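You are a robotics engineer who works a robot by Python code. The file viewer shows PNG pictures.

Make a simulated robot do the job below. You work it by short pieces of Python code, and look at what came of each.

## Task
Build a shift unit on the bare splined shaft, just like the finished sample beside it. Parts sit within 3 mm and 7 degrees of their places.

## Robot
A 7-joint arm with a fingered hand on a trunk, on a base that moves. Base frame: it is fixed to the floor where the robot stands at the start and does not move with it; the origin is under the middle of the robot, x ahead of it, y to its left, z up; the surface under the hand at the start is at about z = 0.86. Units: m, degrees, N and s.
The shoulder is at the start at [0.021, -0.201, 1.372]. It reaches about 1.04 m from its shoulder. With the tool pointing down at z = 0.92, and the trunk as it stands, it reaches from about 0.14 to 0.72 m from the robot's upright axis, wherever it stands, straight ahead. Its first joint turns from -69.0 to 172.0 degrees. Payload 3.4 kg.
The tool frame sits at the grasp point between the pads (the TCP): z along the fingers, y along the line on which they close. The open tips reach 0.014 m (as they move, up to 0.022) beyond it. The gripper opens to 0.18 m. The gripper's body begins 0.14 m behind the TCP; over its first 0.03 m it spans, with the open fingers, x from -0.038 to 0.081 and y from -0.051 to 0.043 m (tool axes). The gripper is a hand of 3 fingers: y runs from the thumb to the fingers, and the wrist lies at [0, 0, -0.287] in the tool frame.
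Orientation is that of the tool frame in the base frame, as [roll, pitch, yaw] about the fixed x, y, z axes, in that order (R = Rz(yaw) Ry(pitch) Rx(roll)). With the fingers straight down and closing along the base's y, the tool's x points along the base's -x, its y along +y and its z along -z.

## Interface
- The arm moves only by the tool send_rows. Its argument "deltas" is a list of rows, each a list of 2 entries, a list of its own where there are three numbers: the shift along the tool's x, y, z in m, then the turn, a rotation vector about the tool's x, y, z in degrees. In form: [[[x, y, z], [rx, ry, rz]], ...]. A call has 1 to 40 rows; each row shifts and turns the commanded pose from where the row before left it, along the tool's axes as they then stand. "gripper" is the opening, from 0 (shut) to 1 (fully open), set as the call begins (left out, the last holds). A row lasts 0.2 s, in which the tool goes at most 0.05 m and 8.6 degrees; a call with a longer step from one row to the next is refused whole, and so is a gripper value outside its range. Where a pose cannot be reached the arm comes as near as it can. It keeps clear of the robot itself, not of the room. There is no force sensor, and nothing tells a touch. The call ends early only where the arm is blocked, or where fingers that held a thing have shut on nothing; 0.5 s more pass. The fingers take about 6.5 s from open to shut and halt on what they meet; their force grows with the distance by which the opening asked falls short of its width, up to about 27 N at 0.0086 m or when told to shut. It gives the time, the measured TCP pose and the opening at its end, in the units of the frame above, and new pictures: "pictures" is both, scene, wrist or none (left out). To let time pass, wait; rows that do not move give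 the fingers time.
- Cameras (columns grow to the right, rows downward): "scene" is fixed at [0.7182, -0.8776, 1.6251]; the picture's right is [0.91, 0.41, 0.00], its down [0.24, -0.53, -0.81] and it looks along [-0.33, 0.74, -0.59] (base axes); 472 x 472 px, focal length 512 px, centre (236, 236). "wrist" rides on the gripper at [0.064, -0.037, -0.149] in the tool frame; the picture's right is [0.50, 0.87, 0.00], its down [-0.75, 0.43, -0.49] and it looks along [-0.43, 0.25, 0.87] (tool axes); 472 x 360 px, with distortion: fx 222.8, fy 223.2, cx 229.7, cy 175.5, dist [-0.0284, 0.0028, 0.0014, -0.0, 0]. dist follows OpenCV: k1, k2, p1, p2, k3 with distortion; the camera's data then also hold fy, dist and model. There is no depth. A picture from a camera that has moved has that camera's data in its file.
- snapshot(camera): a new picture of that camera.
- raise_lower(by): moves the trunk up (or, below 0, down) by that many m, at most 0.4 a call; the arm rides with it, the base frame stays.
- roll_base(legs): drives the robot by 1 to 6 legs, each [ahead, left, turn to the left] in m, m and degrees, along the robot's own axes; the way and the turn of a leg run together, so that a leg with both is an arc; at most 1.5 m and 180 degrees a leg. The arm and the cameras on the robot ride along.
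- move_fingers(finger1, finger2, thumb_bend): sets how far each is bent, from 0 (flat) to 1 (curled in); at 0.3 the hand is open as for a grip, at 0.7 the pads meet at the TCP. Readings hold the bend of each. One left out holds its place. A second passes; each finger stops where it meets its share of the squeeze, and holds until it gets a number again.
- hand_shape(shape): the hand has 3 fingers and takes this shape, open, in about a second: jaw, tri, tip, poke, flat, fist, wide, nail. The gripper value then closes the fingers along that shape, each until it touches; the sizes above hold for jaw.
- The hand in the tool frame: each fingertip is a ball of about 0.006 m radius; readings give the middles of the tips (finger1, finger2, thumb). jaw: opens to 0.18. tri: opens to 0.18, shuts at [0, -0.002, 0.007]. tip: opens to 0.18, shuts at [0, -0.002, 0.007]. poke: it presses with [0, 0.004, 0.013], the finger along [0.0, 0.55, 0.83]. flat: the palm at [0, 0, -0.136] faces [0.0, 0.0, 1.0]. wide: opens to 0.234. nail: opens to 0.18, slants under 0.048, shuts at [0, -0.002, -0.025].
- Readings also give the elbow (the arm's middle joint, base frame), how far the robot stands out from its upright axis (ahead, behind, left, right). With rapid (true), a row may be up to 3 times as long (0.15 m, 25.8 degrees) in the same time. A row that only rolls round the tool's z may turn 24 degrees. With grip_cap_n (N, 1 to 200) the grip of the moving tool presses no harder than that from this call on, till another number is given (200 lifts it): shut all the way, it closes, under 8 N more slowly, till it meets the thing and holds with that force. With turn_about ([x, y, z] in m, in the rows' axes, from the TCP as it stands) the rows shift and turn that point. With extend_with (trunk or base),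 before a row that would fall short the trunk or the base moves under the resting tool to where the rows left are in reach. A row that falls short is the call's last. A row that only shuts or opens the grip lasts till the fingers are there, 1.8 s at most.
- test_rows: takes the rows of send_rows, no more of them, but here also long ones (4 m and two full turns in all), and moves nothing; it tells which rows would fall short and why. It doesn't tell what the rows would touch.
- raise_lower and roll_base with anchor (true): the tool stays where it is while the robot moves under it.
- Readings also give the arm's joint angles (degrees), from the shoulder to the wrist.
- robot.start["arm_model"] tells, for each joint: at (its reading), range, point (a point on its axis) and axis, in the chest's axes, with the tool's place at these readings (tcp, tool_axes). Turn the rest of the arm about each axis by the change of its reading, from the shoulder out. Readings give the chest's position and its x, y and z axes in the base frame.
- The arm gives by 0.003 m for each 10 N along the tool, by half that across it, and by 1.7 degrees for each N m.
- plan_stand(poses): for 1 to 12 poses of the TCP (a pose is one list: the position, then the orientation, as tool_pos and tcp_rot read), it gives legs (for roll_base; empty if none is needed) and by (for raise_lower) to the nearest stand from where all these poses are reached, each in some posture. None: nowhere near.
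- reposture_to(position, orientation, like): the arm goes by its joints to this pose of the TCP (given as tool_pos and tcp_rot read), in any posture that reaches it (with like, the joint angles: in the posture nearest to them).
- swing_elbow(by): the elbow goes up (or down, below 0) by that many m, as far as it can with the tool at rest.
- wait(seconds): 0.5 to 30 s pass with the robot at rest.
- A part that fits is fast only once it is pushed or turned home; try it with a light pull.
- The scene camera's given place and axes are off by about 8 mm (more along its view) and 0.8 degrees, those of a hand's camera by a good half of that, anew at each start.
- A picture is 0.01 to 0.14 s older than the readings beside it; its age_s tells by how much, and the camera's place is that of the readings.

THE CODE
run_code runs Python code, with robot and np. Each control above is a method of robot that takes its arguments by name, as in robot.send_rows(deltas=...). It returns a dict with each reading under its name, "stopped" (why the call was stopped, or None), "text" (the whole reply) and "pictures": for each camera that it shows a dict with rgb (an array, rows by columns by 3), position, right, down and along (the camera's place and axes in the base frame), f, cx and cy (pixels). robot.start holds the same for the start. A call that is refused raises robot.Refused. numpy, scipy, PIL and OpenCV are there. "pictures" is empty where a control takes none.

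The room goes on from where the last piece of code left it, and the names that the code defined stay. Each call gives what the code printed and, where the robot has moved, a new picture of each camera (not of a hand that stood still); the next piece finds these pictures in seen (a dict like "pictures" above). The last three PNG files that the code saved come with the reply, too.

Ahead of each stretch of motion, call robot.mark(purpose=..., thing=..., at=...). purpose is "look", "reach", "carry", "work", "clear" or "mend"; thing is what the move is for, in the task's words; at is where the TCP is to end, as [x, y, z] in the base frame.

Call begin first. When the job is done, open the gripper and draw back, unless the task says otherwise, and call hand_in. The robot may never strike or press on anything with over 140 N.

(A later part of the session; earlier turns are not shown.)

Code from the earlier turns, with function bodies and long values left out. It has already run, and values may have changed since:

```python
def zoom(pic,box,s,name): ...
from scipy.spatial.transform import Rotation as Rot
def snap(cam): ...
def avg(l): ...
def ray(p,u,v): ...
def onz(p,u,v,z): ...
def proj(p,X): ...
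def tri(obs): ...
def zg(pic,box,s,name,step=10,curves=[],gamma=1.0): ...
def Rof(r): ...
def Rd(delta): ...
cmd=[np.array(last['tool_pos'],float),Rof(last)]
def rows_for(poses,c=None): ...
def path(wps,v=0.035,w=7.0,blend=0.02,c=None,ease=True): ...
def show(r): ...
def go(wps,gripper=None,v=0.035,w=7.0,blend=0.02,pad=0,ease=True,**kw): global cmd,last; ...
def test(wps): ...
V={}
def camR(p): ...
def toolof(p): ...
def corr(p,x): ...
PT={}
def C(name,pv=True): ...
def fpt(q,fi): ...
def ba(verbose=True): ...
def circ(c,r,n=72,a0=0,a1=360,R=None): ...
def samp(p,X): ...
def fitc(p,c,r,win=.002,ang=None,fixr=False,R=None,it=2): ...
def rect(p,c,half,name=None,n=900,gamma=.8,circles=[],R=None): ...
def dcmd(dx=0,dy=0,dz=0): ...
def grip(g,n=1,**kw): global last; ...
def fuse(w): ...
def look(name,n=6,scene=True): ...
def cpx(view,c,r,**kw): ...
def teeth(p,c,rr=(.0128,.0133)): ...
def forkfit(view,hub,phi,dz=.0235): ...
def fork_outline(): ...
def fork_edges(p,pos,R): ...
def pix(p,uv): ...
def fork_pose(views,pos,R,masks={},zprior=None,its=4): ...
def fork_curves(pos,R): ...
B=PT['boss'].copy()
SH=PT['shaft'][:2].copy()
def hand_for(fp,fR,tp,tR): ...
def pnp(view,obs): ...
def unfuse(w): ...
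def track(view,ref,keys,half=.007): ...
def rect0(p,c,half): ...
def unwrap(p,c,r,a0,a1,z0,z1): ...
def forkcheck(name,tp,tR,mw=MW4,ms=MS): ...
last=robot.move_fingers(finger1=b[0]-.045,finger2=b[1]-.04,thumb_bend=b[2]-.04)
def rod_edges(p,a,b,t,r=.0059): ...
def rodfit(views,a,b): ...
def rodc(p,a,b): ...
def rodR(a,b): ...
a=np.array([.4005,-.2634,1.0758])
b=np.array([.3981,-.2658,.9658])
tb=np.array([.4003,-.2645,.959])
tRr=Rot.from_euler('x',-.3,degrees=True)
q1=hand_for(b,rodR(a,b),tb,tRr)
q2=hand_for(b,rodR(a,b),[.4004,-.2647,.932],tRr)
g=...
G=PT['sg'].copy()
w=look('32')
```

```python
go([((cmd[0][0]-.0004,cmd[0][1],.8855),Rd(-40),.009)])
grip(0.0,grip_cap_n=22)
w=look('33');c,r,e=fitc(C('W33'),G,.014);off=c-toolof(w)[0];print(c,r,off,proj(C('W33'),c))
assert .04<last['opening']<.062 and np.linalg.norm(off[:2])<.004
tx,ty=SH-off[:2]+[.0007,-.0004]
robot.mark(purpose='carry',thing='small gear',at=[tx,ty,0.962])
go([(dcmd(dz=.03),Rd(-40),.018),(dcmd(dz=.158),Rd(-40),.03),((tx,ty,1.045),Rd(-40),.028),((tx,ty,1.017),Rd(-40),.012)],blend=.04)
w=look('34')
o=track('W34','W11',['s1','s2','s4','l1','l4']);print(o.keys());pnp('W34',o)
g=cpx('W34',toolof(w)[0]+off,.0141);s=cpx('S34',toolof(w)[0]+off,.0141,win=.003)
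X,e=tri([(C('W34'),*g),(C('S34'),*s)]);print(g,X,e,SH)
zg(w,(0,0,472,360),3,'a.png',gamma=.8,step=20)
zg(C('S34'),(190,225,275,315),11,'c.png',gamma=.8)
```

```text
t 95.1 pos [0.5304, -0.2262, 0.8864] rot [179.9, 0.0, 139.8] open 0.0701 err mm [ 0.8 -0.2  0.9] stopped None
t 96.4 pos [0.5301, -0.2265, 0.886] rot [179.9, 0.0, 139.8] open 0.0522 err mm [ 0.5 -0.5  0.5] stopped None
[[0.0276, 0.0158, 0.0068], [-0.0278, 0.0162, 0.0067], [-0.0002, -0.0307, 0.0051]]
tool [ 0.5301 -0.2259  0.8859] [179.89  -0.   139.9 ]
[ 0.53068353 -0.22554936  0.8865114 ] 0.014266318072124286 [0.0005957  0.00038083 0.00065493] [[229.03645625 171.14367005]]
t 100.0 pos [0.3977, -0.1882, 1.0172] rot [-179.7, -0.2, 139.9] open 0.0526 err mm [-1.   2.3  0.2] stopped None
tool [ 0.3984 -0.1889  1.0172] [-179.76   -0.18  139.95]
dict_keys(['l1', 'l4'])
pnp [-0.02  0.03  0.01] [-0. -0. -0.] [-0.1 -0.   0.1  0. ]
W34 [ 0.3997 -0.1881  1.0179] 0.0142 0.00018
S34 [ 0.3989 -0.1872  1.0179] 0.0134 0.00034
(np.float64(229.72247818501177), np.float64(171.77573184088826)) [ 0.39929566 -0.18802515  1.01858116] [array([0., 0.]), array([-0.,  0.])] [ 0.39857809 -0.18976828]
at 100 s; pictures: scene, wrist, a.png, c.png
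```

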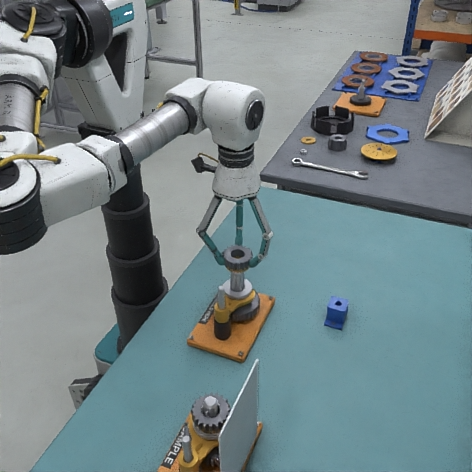

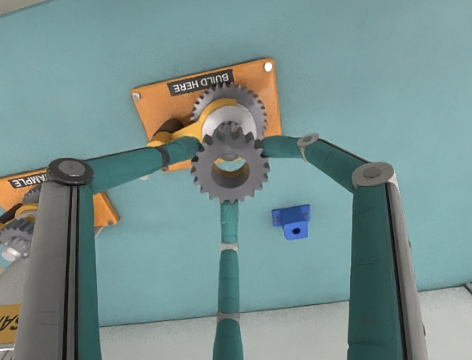

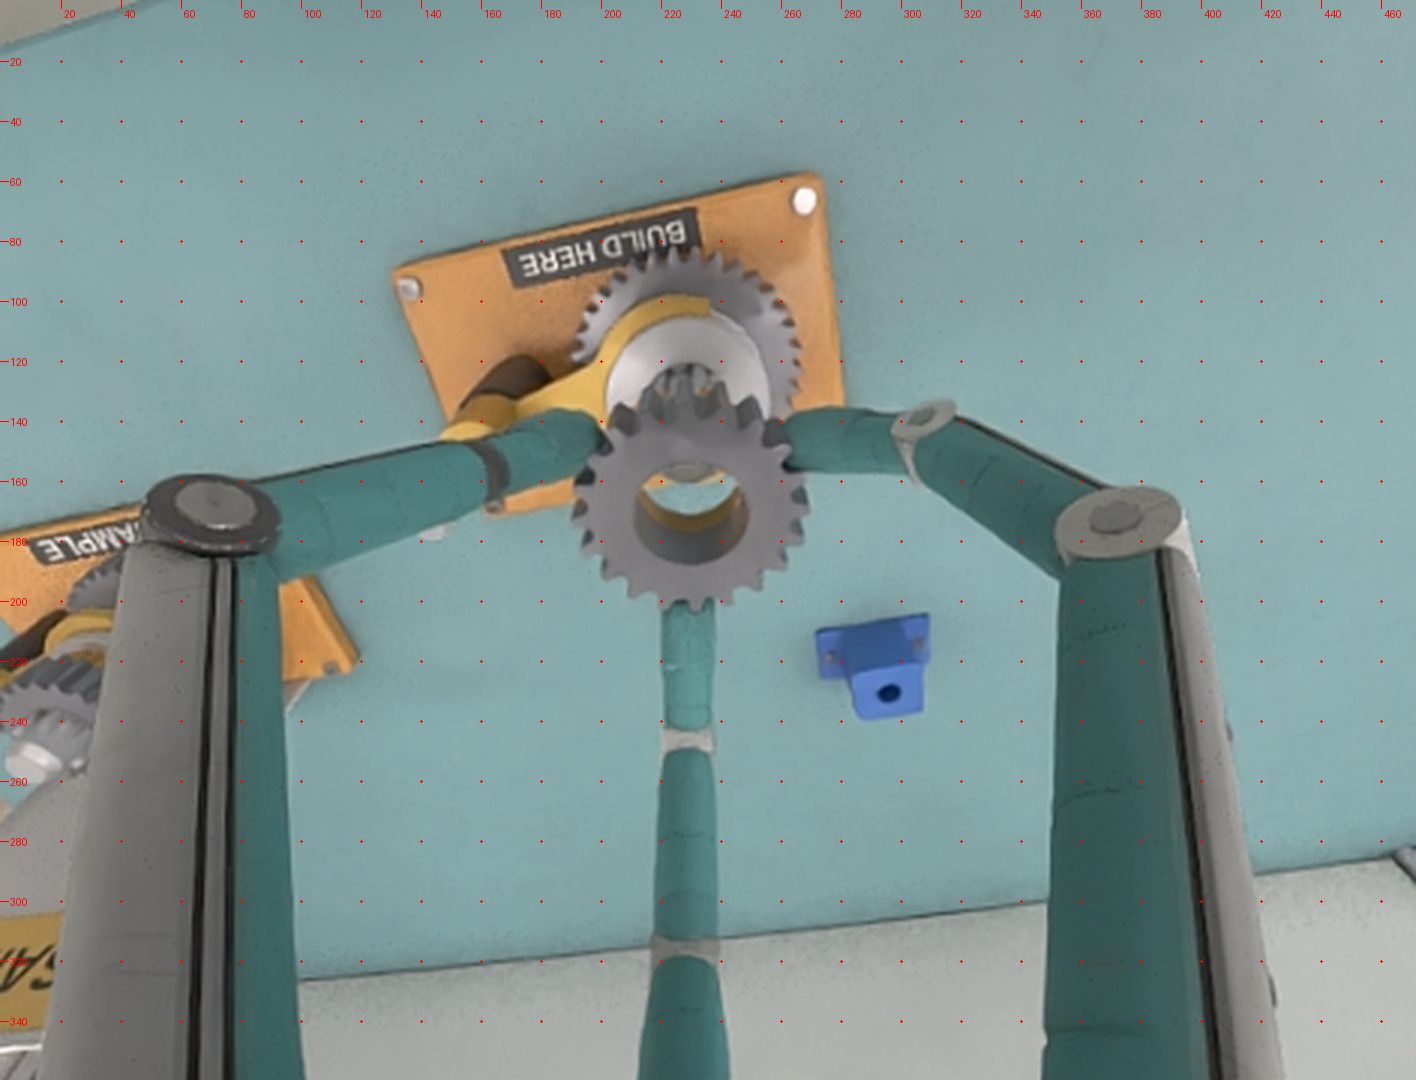

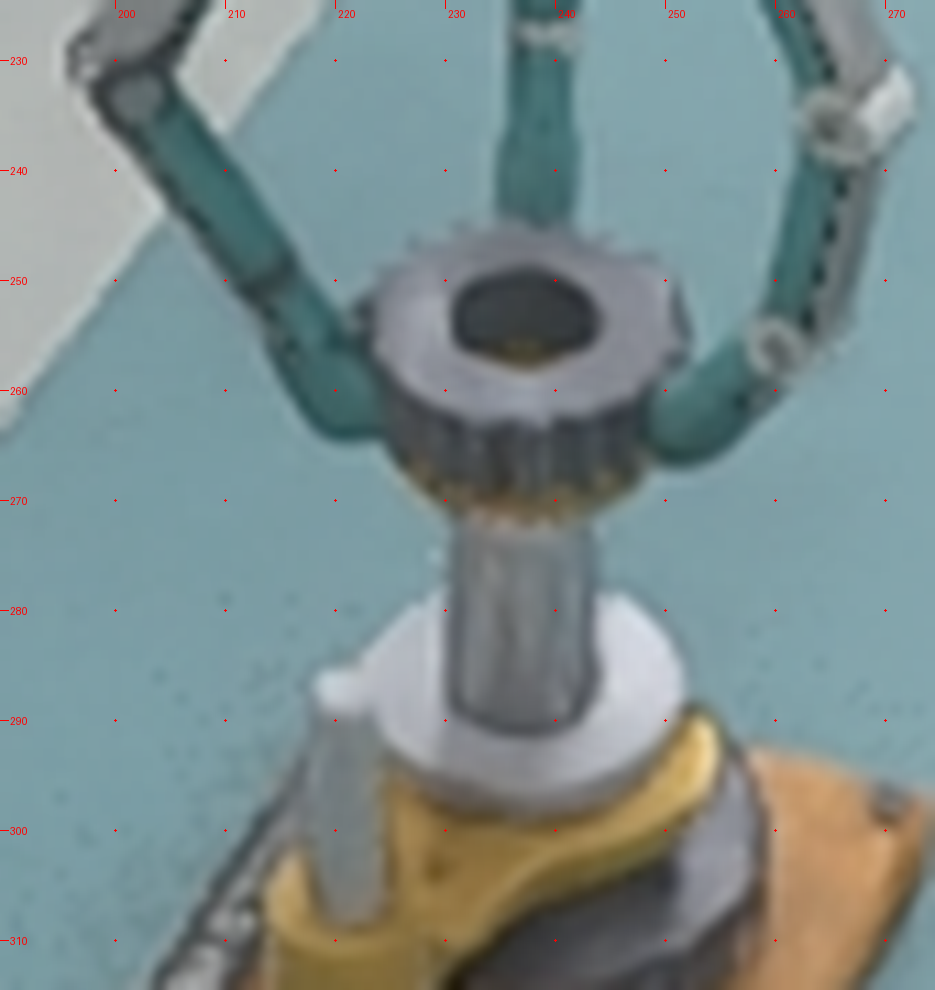

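```python
print(fitc(C('W34'),X-[0,0,.026],.014,ang=np.r_[-55:40:3],fixr=True))
go([(dcmd(dx=-.0003,dy=-.0014,dz=-.005),Rd(-40),.003),(dcmd(dx=-.0003,dy=-.0014,dz=-.026),Rd(-40),.005)],blend=.001)
w=look('35',scene=False);g=cpx('W35',toolof(w)[0]+off,.0141);print(g,last['fingertips'])
if abs(g[1]-171.8)<1.2 and abs(g[0]-229.7)<1.5 and last['tool_pos'][2]-cmd[0][2]<.0035:
    go([((*cmd[0][:2],.968),Rd(-40),.009),((*cmd[0][:2],.959),Rd(-40),.004)])
    w=look('36');print(last['fingertips'])
    zg(C('S36'),(190,245,275,335),11,'c.png',gamma=.8,curves=[circ([*SH,.962],.014),circ([*SH,.962],.029)])
zg(w,(170,110,290,220),8,'a.png',gamma=.8)
```

```text
(array([ 0.39836777, -0.18862356,  0.99258116]), 0.014, np.float64(9.820581246314328e-05))
t 102.0 pos [0.3981, -0.1897, 0.9925] rot [-179.8, -0.2, 140.0] open 0.0529 err mm [-0.3  2.2  1.5] stopped None
tool [ 0.3985 -0.1907  0.9914] [-1.7979e+02 -1.5000e-01  1.3995e+02]
W35 [ 0.3996 -0.1901  0.9921] 0.0141 0.0001
(np.float64(229.52014421374304), np.float64(171.7091938638269)) [[0.027, 0.0157, 0.0074], [-0.0277, 0.0167, 0.0069], [0.0003, -0.0307, 0.0058]]
t 103.5 pos [0.3967, -0.191, 0.9626] rot [-179.9, -0.1, 139.9] open 0.0529 err mm [-1.7  0.9  3.6] stopped None
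tool [ 0.398  -0.1912  0.9613] [-1.7989e+02 -1.0000e-01  1.3991e+02]
[[0.027, 0.0157, 0.0074], [-0.0282, 0.0165, 0.0071], [0.0003, -0.0307, 0.0058]]
at 104 s; pictures: scene, wrist, c.png, a.png
```

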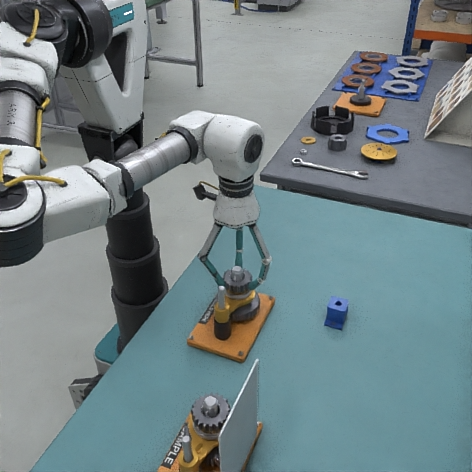

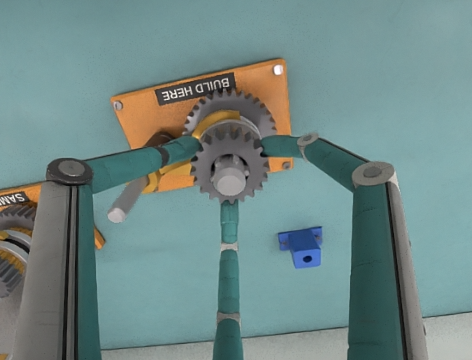

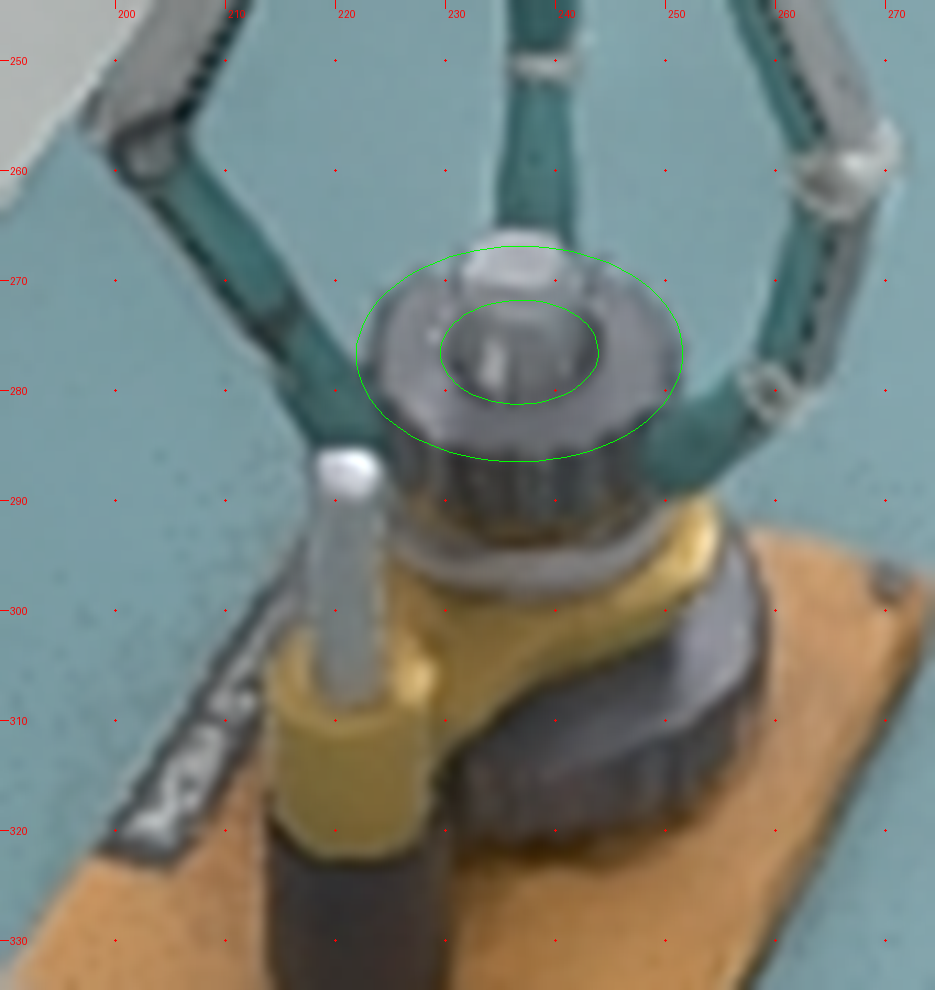

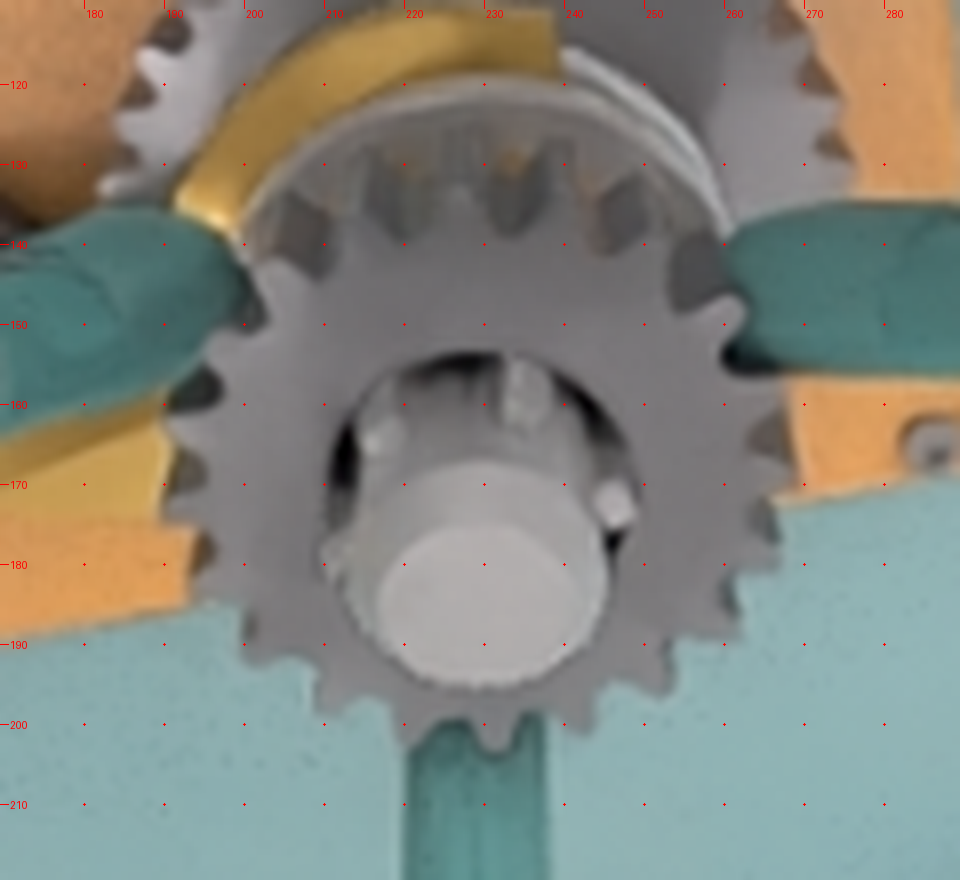

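```python
robot.mark(purpose='clear',thing='small gear',at=[0.41,-0.21,1.10])
grip(0.42)
w=look('37')
go([(dcmd(dz=.06),Rd(-40),.02),((.41,-.21,1.10),Rd(-40),.03)],gripper=0.7)
w=look('38')
o=track('W37','W34',['s1','s4','l1','l3','l4']);o['shaft']=cpx('W37',PT['shaft'],.008,win=.0012);pnp('W37',o)
o=track('W38','W34',['s1','s4','l1','l3','l4']);o['shaft']=cpx('W38',PT['shaft'],.008,win=.0012);pnp('W38',o)
print('rail top',tri([(C(v),*cpx(v,[B[0],B[1],.997],.0046,win=.0012 if v[0]=='W' else .003)) for v in ('W37','W38','S38')]),'sample',PT['smprail'])
print('gear top',tri([(C('W37'),*cpx('W37',[*SH,.963],.0141,ang=np.r_[70:270:4],fixr=True)),(C('S38'),*cpx('S38',[*SH,.963],.0138,ang=np.r_[200:390:4],win=.003,fixr=True))]))
print('sample gear top',tri([(C('W1'),*cpx('W1',[*PT['smp'][:2],.963],.0141,ang=np.r_[90:270:4],fixr=True)),(C('S38'),*cpx('S38',[*PT['smp'][:2],.963],.0138,ang=np.r_[200:390:4],win=.003,fixr=True))]))
zg(V['W38'],(0,40,330,260),4,'a.png',gamma=.8,step=50)
zg(V['S38'],(150,250,300,472),5,'b.png',gamma=.8,step=50)
```

```text
t 104.7 pos [0.3979, -0.1905, 0.9607] rot [-179.9, -0.1, 139.9] open 0.0748 err mm [-0.5  1.4  1.7] stopped None
[[0.0383, 0.0214, 0.0081], [-0.0375, 0.0221, 0.0068], [0.0006, -0.044, 0.0071]]
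tool [ 0.3983 -0.1909  0.9599] [-1.7991e+02 -8.0000e-02  1.3995e+02]
t 107.0 pos [0.4091, -0.2081, 1.102] rot [-179.9, -0.1, 139.9] open 0.1271 err mm [-0.9  1.9  2. ] stopped None
tool [ 0.4098 -0.2084  1.1013] [-1.7989e+02 -1.0000e-01  1.3994e+02]
W37 [ 0.3985 -0.19    0.9833] 0.0081 0.00013
pnp [0.14 0.02 0.3 ] [-0.03  0.02 -0.  ] [ 0.  -0.1  0.1 -0.1  0.2  0.1 -0.   0.4 -0.1  0.1 -0.  -0.1]
W38 [ 0.3991 -0.1906  0.9833] 0.008 0.00012
pnp [ 0.38 -0.27 -0.05] [0.02 0.05 0.02] [ 0.2  0.2  0.2 -0.  -0.2  0.  -0.1  0.   0.1 -0.3]
W37 [ 0.401  -0.2652  0.997 ] 0.0047 0.00011
W38 [ 0.4009 -0.2652  0.997 ] 0.0046 7e-05
S38 [ 0.4015 -0.2638  0.997 ] 0.005 0.00023
rail top (array([ 0.40111381, -0.26475786,  0.99741496]), [array([0.4, 0.4]), array([0.3, 0.2]), array([-0.4,  0.1])]) sample [ 0.48871135 -0.55205757  0.99669308]
W37 [ 0.3992 -0.19    0.963 ] 0.0141 0.00022
S38 [ 0.4001 -0.1924  0.963 ] 0.0138 0.00057
gear top (array([ 0.39961457, -0.19042083,  0.9614717 ]), [array([-0.5, -0.4]), array([ 0.2, -0.1])])
W1 [ 0.4877 -0.4771  0.963 ] 0.0141 0.00048
S38 [ 0.4873 -0.4788  0.963 ] 0.0138 0.00025
sample gear top (array([ 0.48746269, -0.47777158,  0.96259949]), [array([-0.4, -0.4]), array([ 0.4, -0.3])])
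at 107 s; pictures: scene, wrist, a.png, b.png
```

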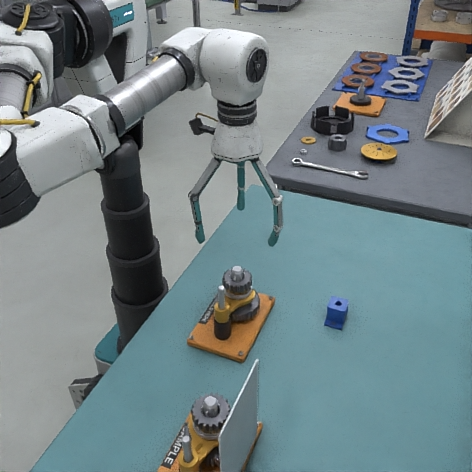

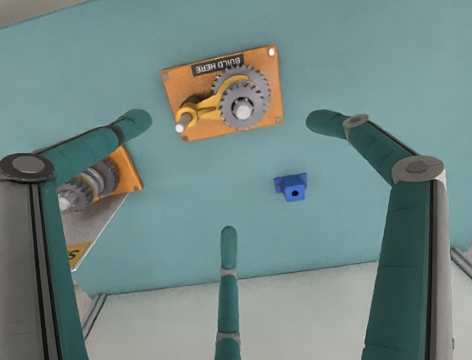

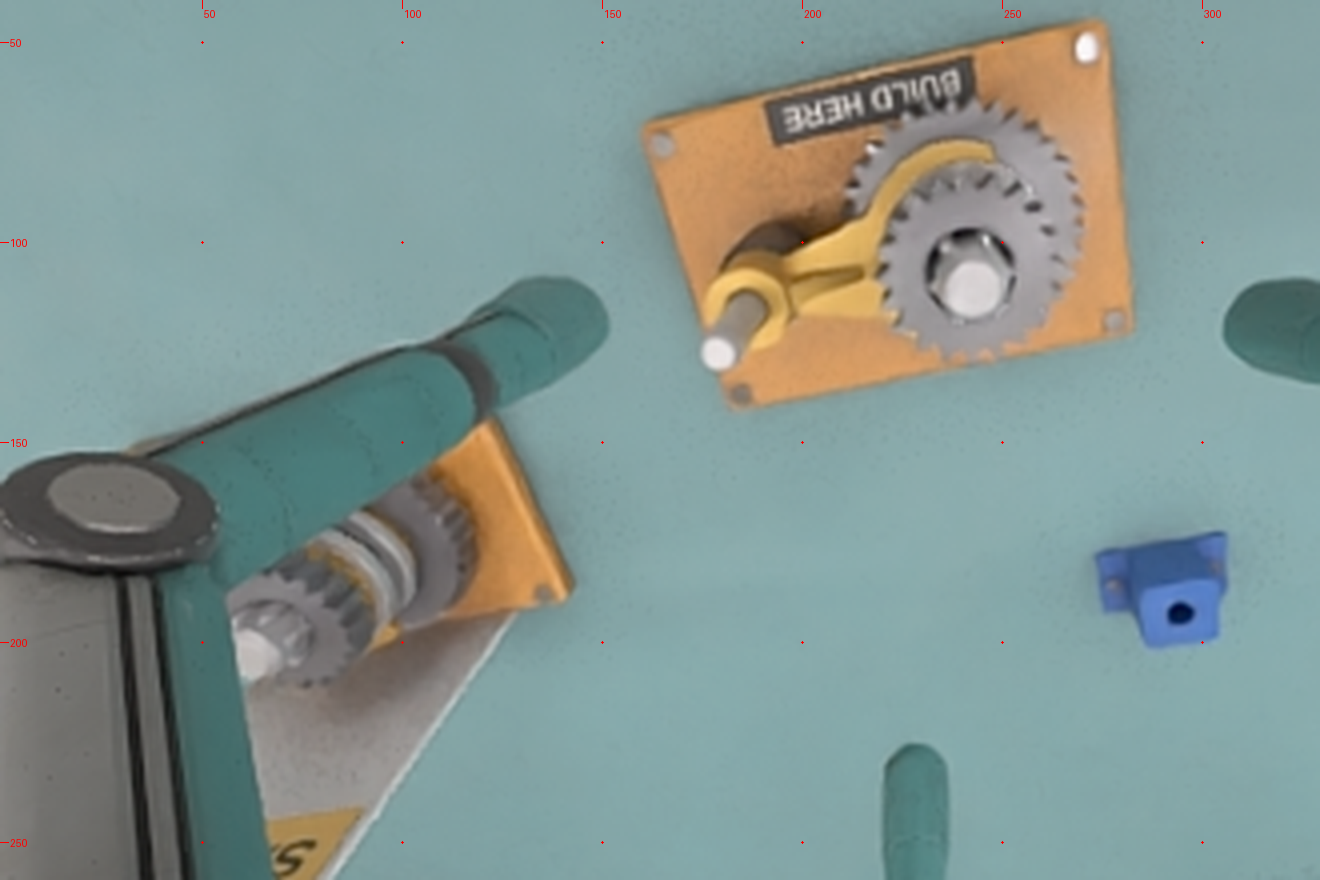

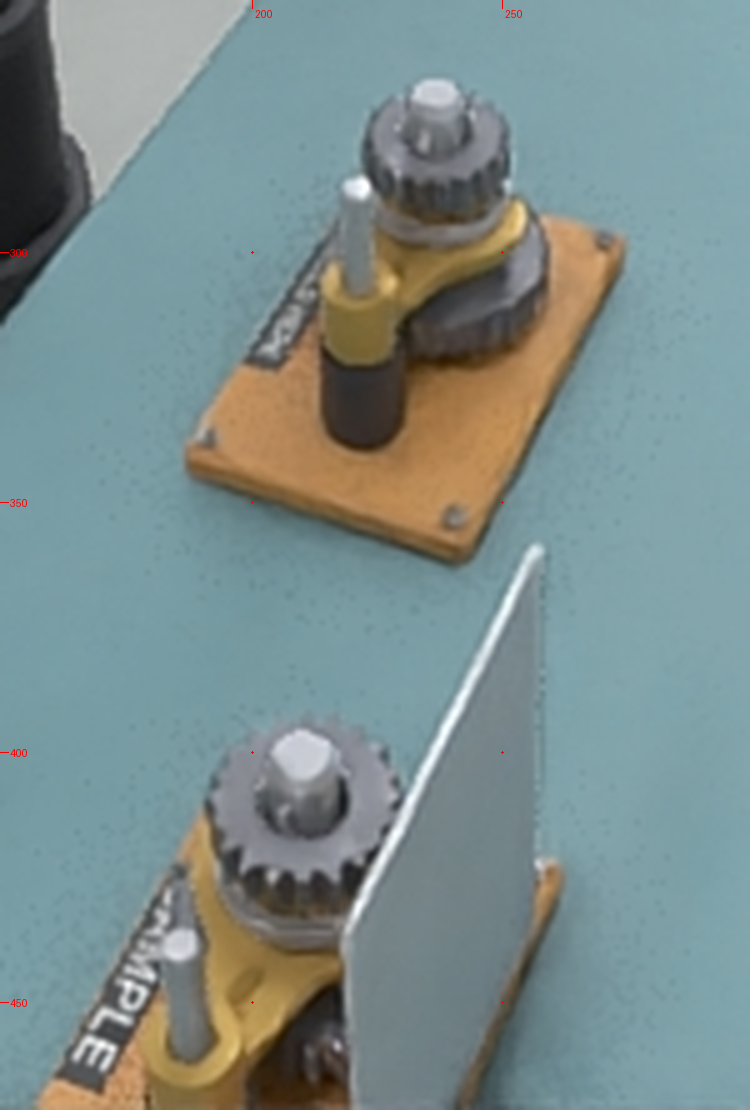

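Request:
hand_in()

```text
Handed in.
```

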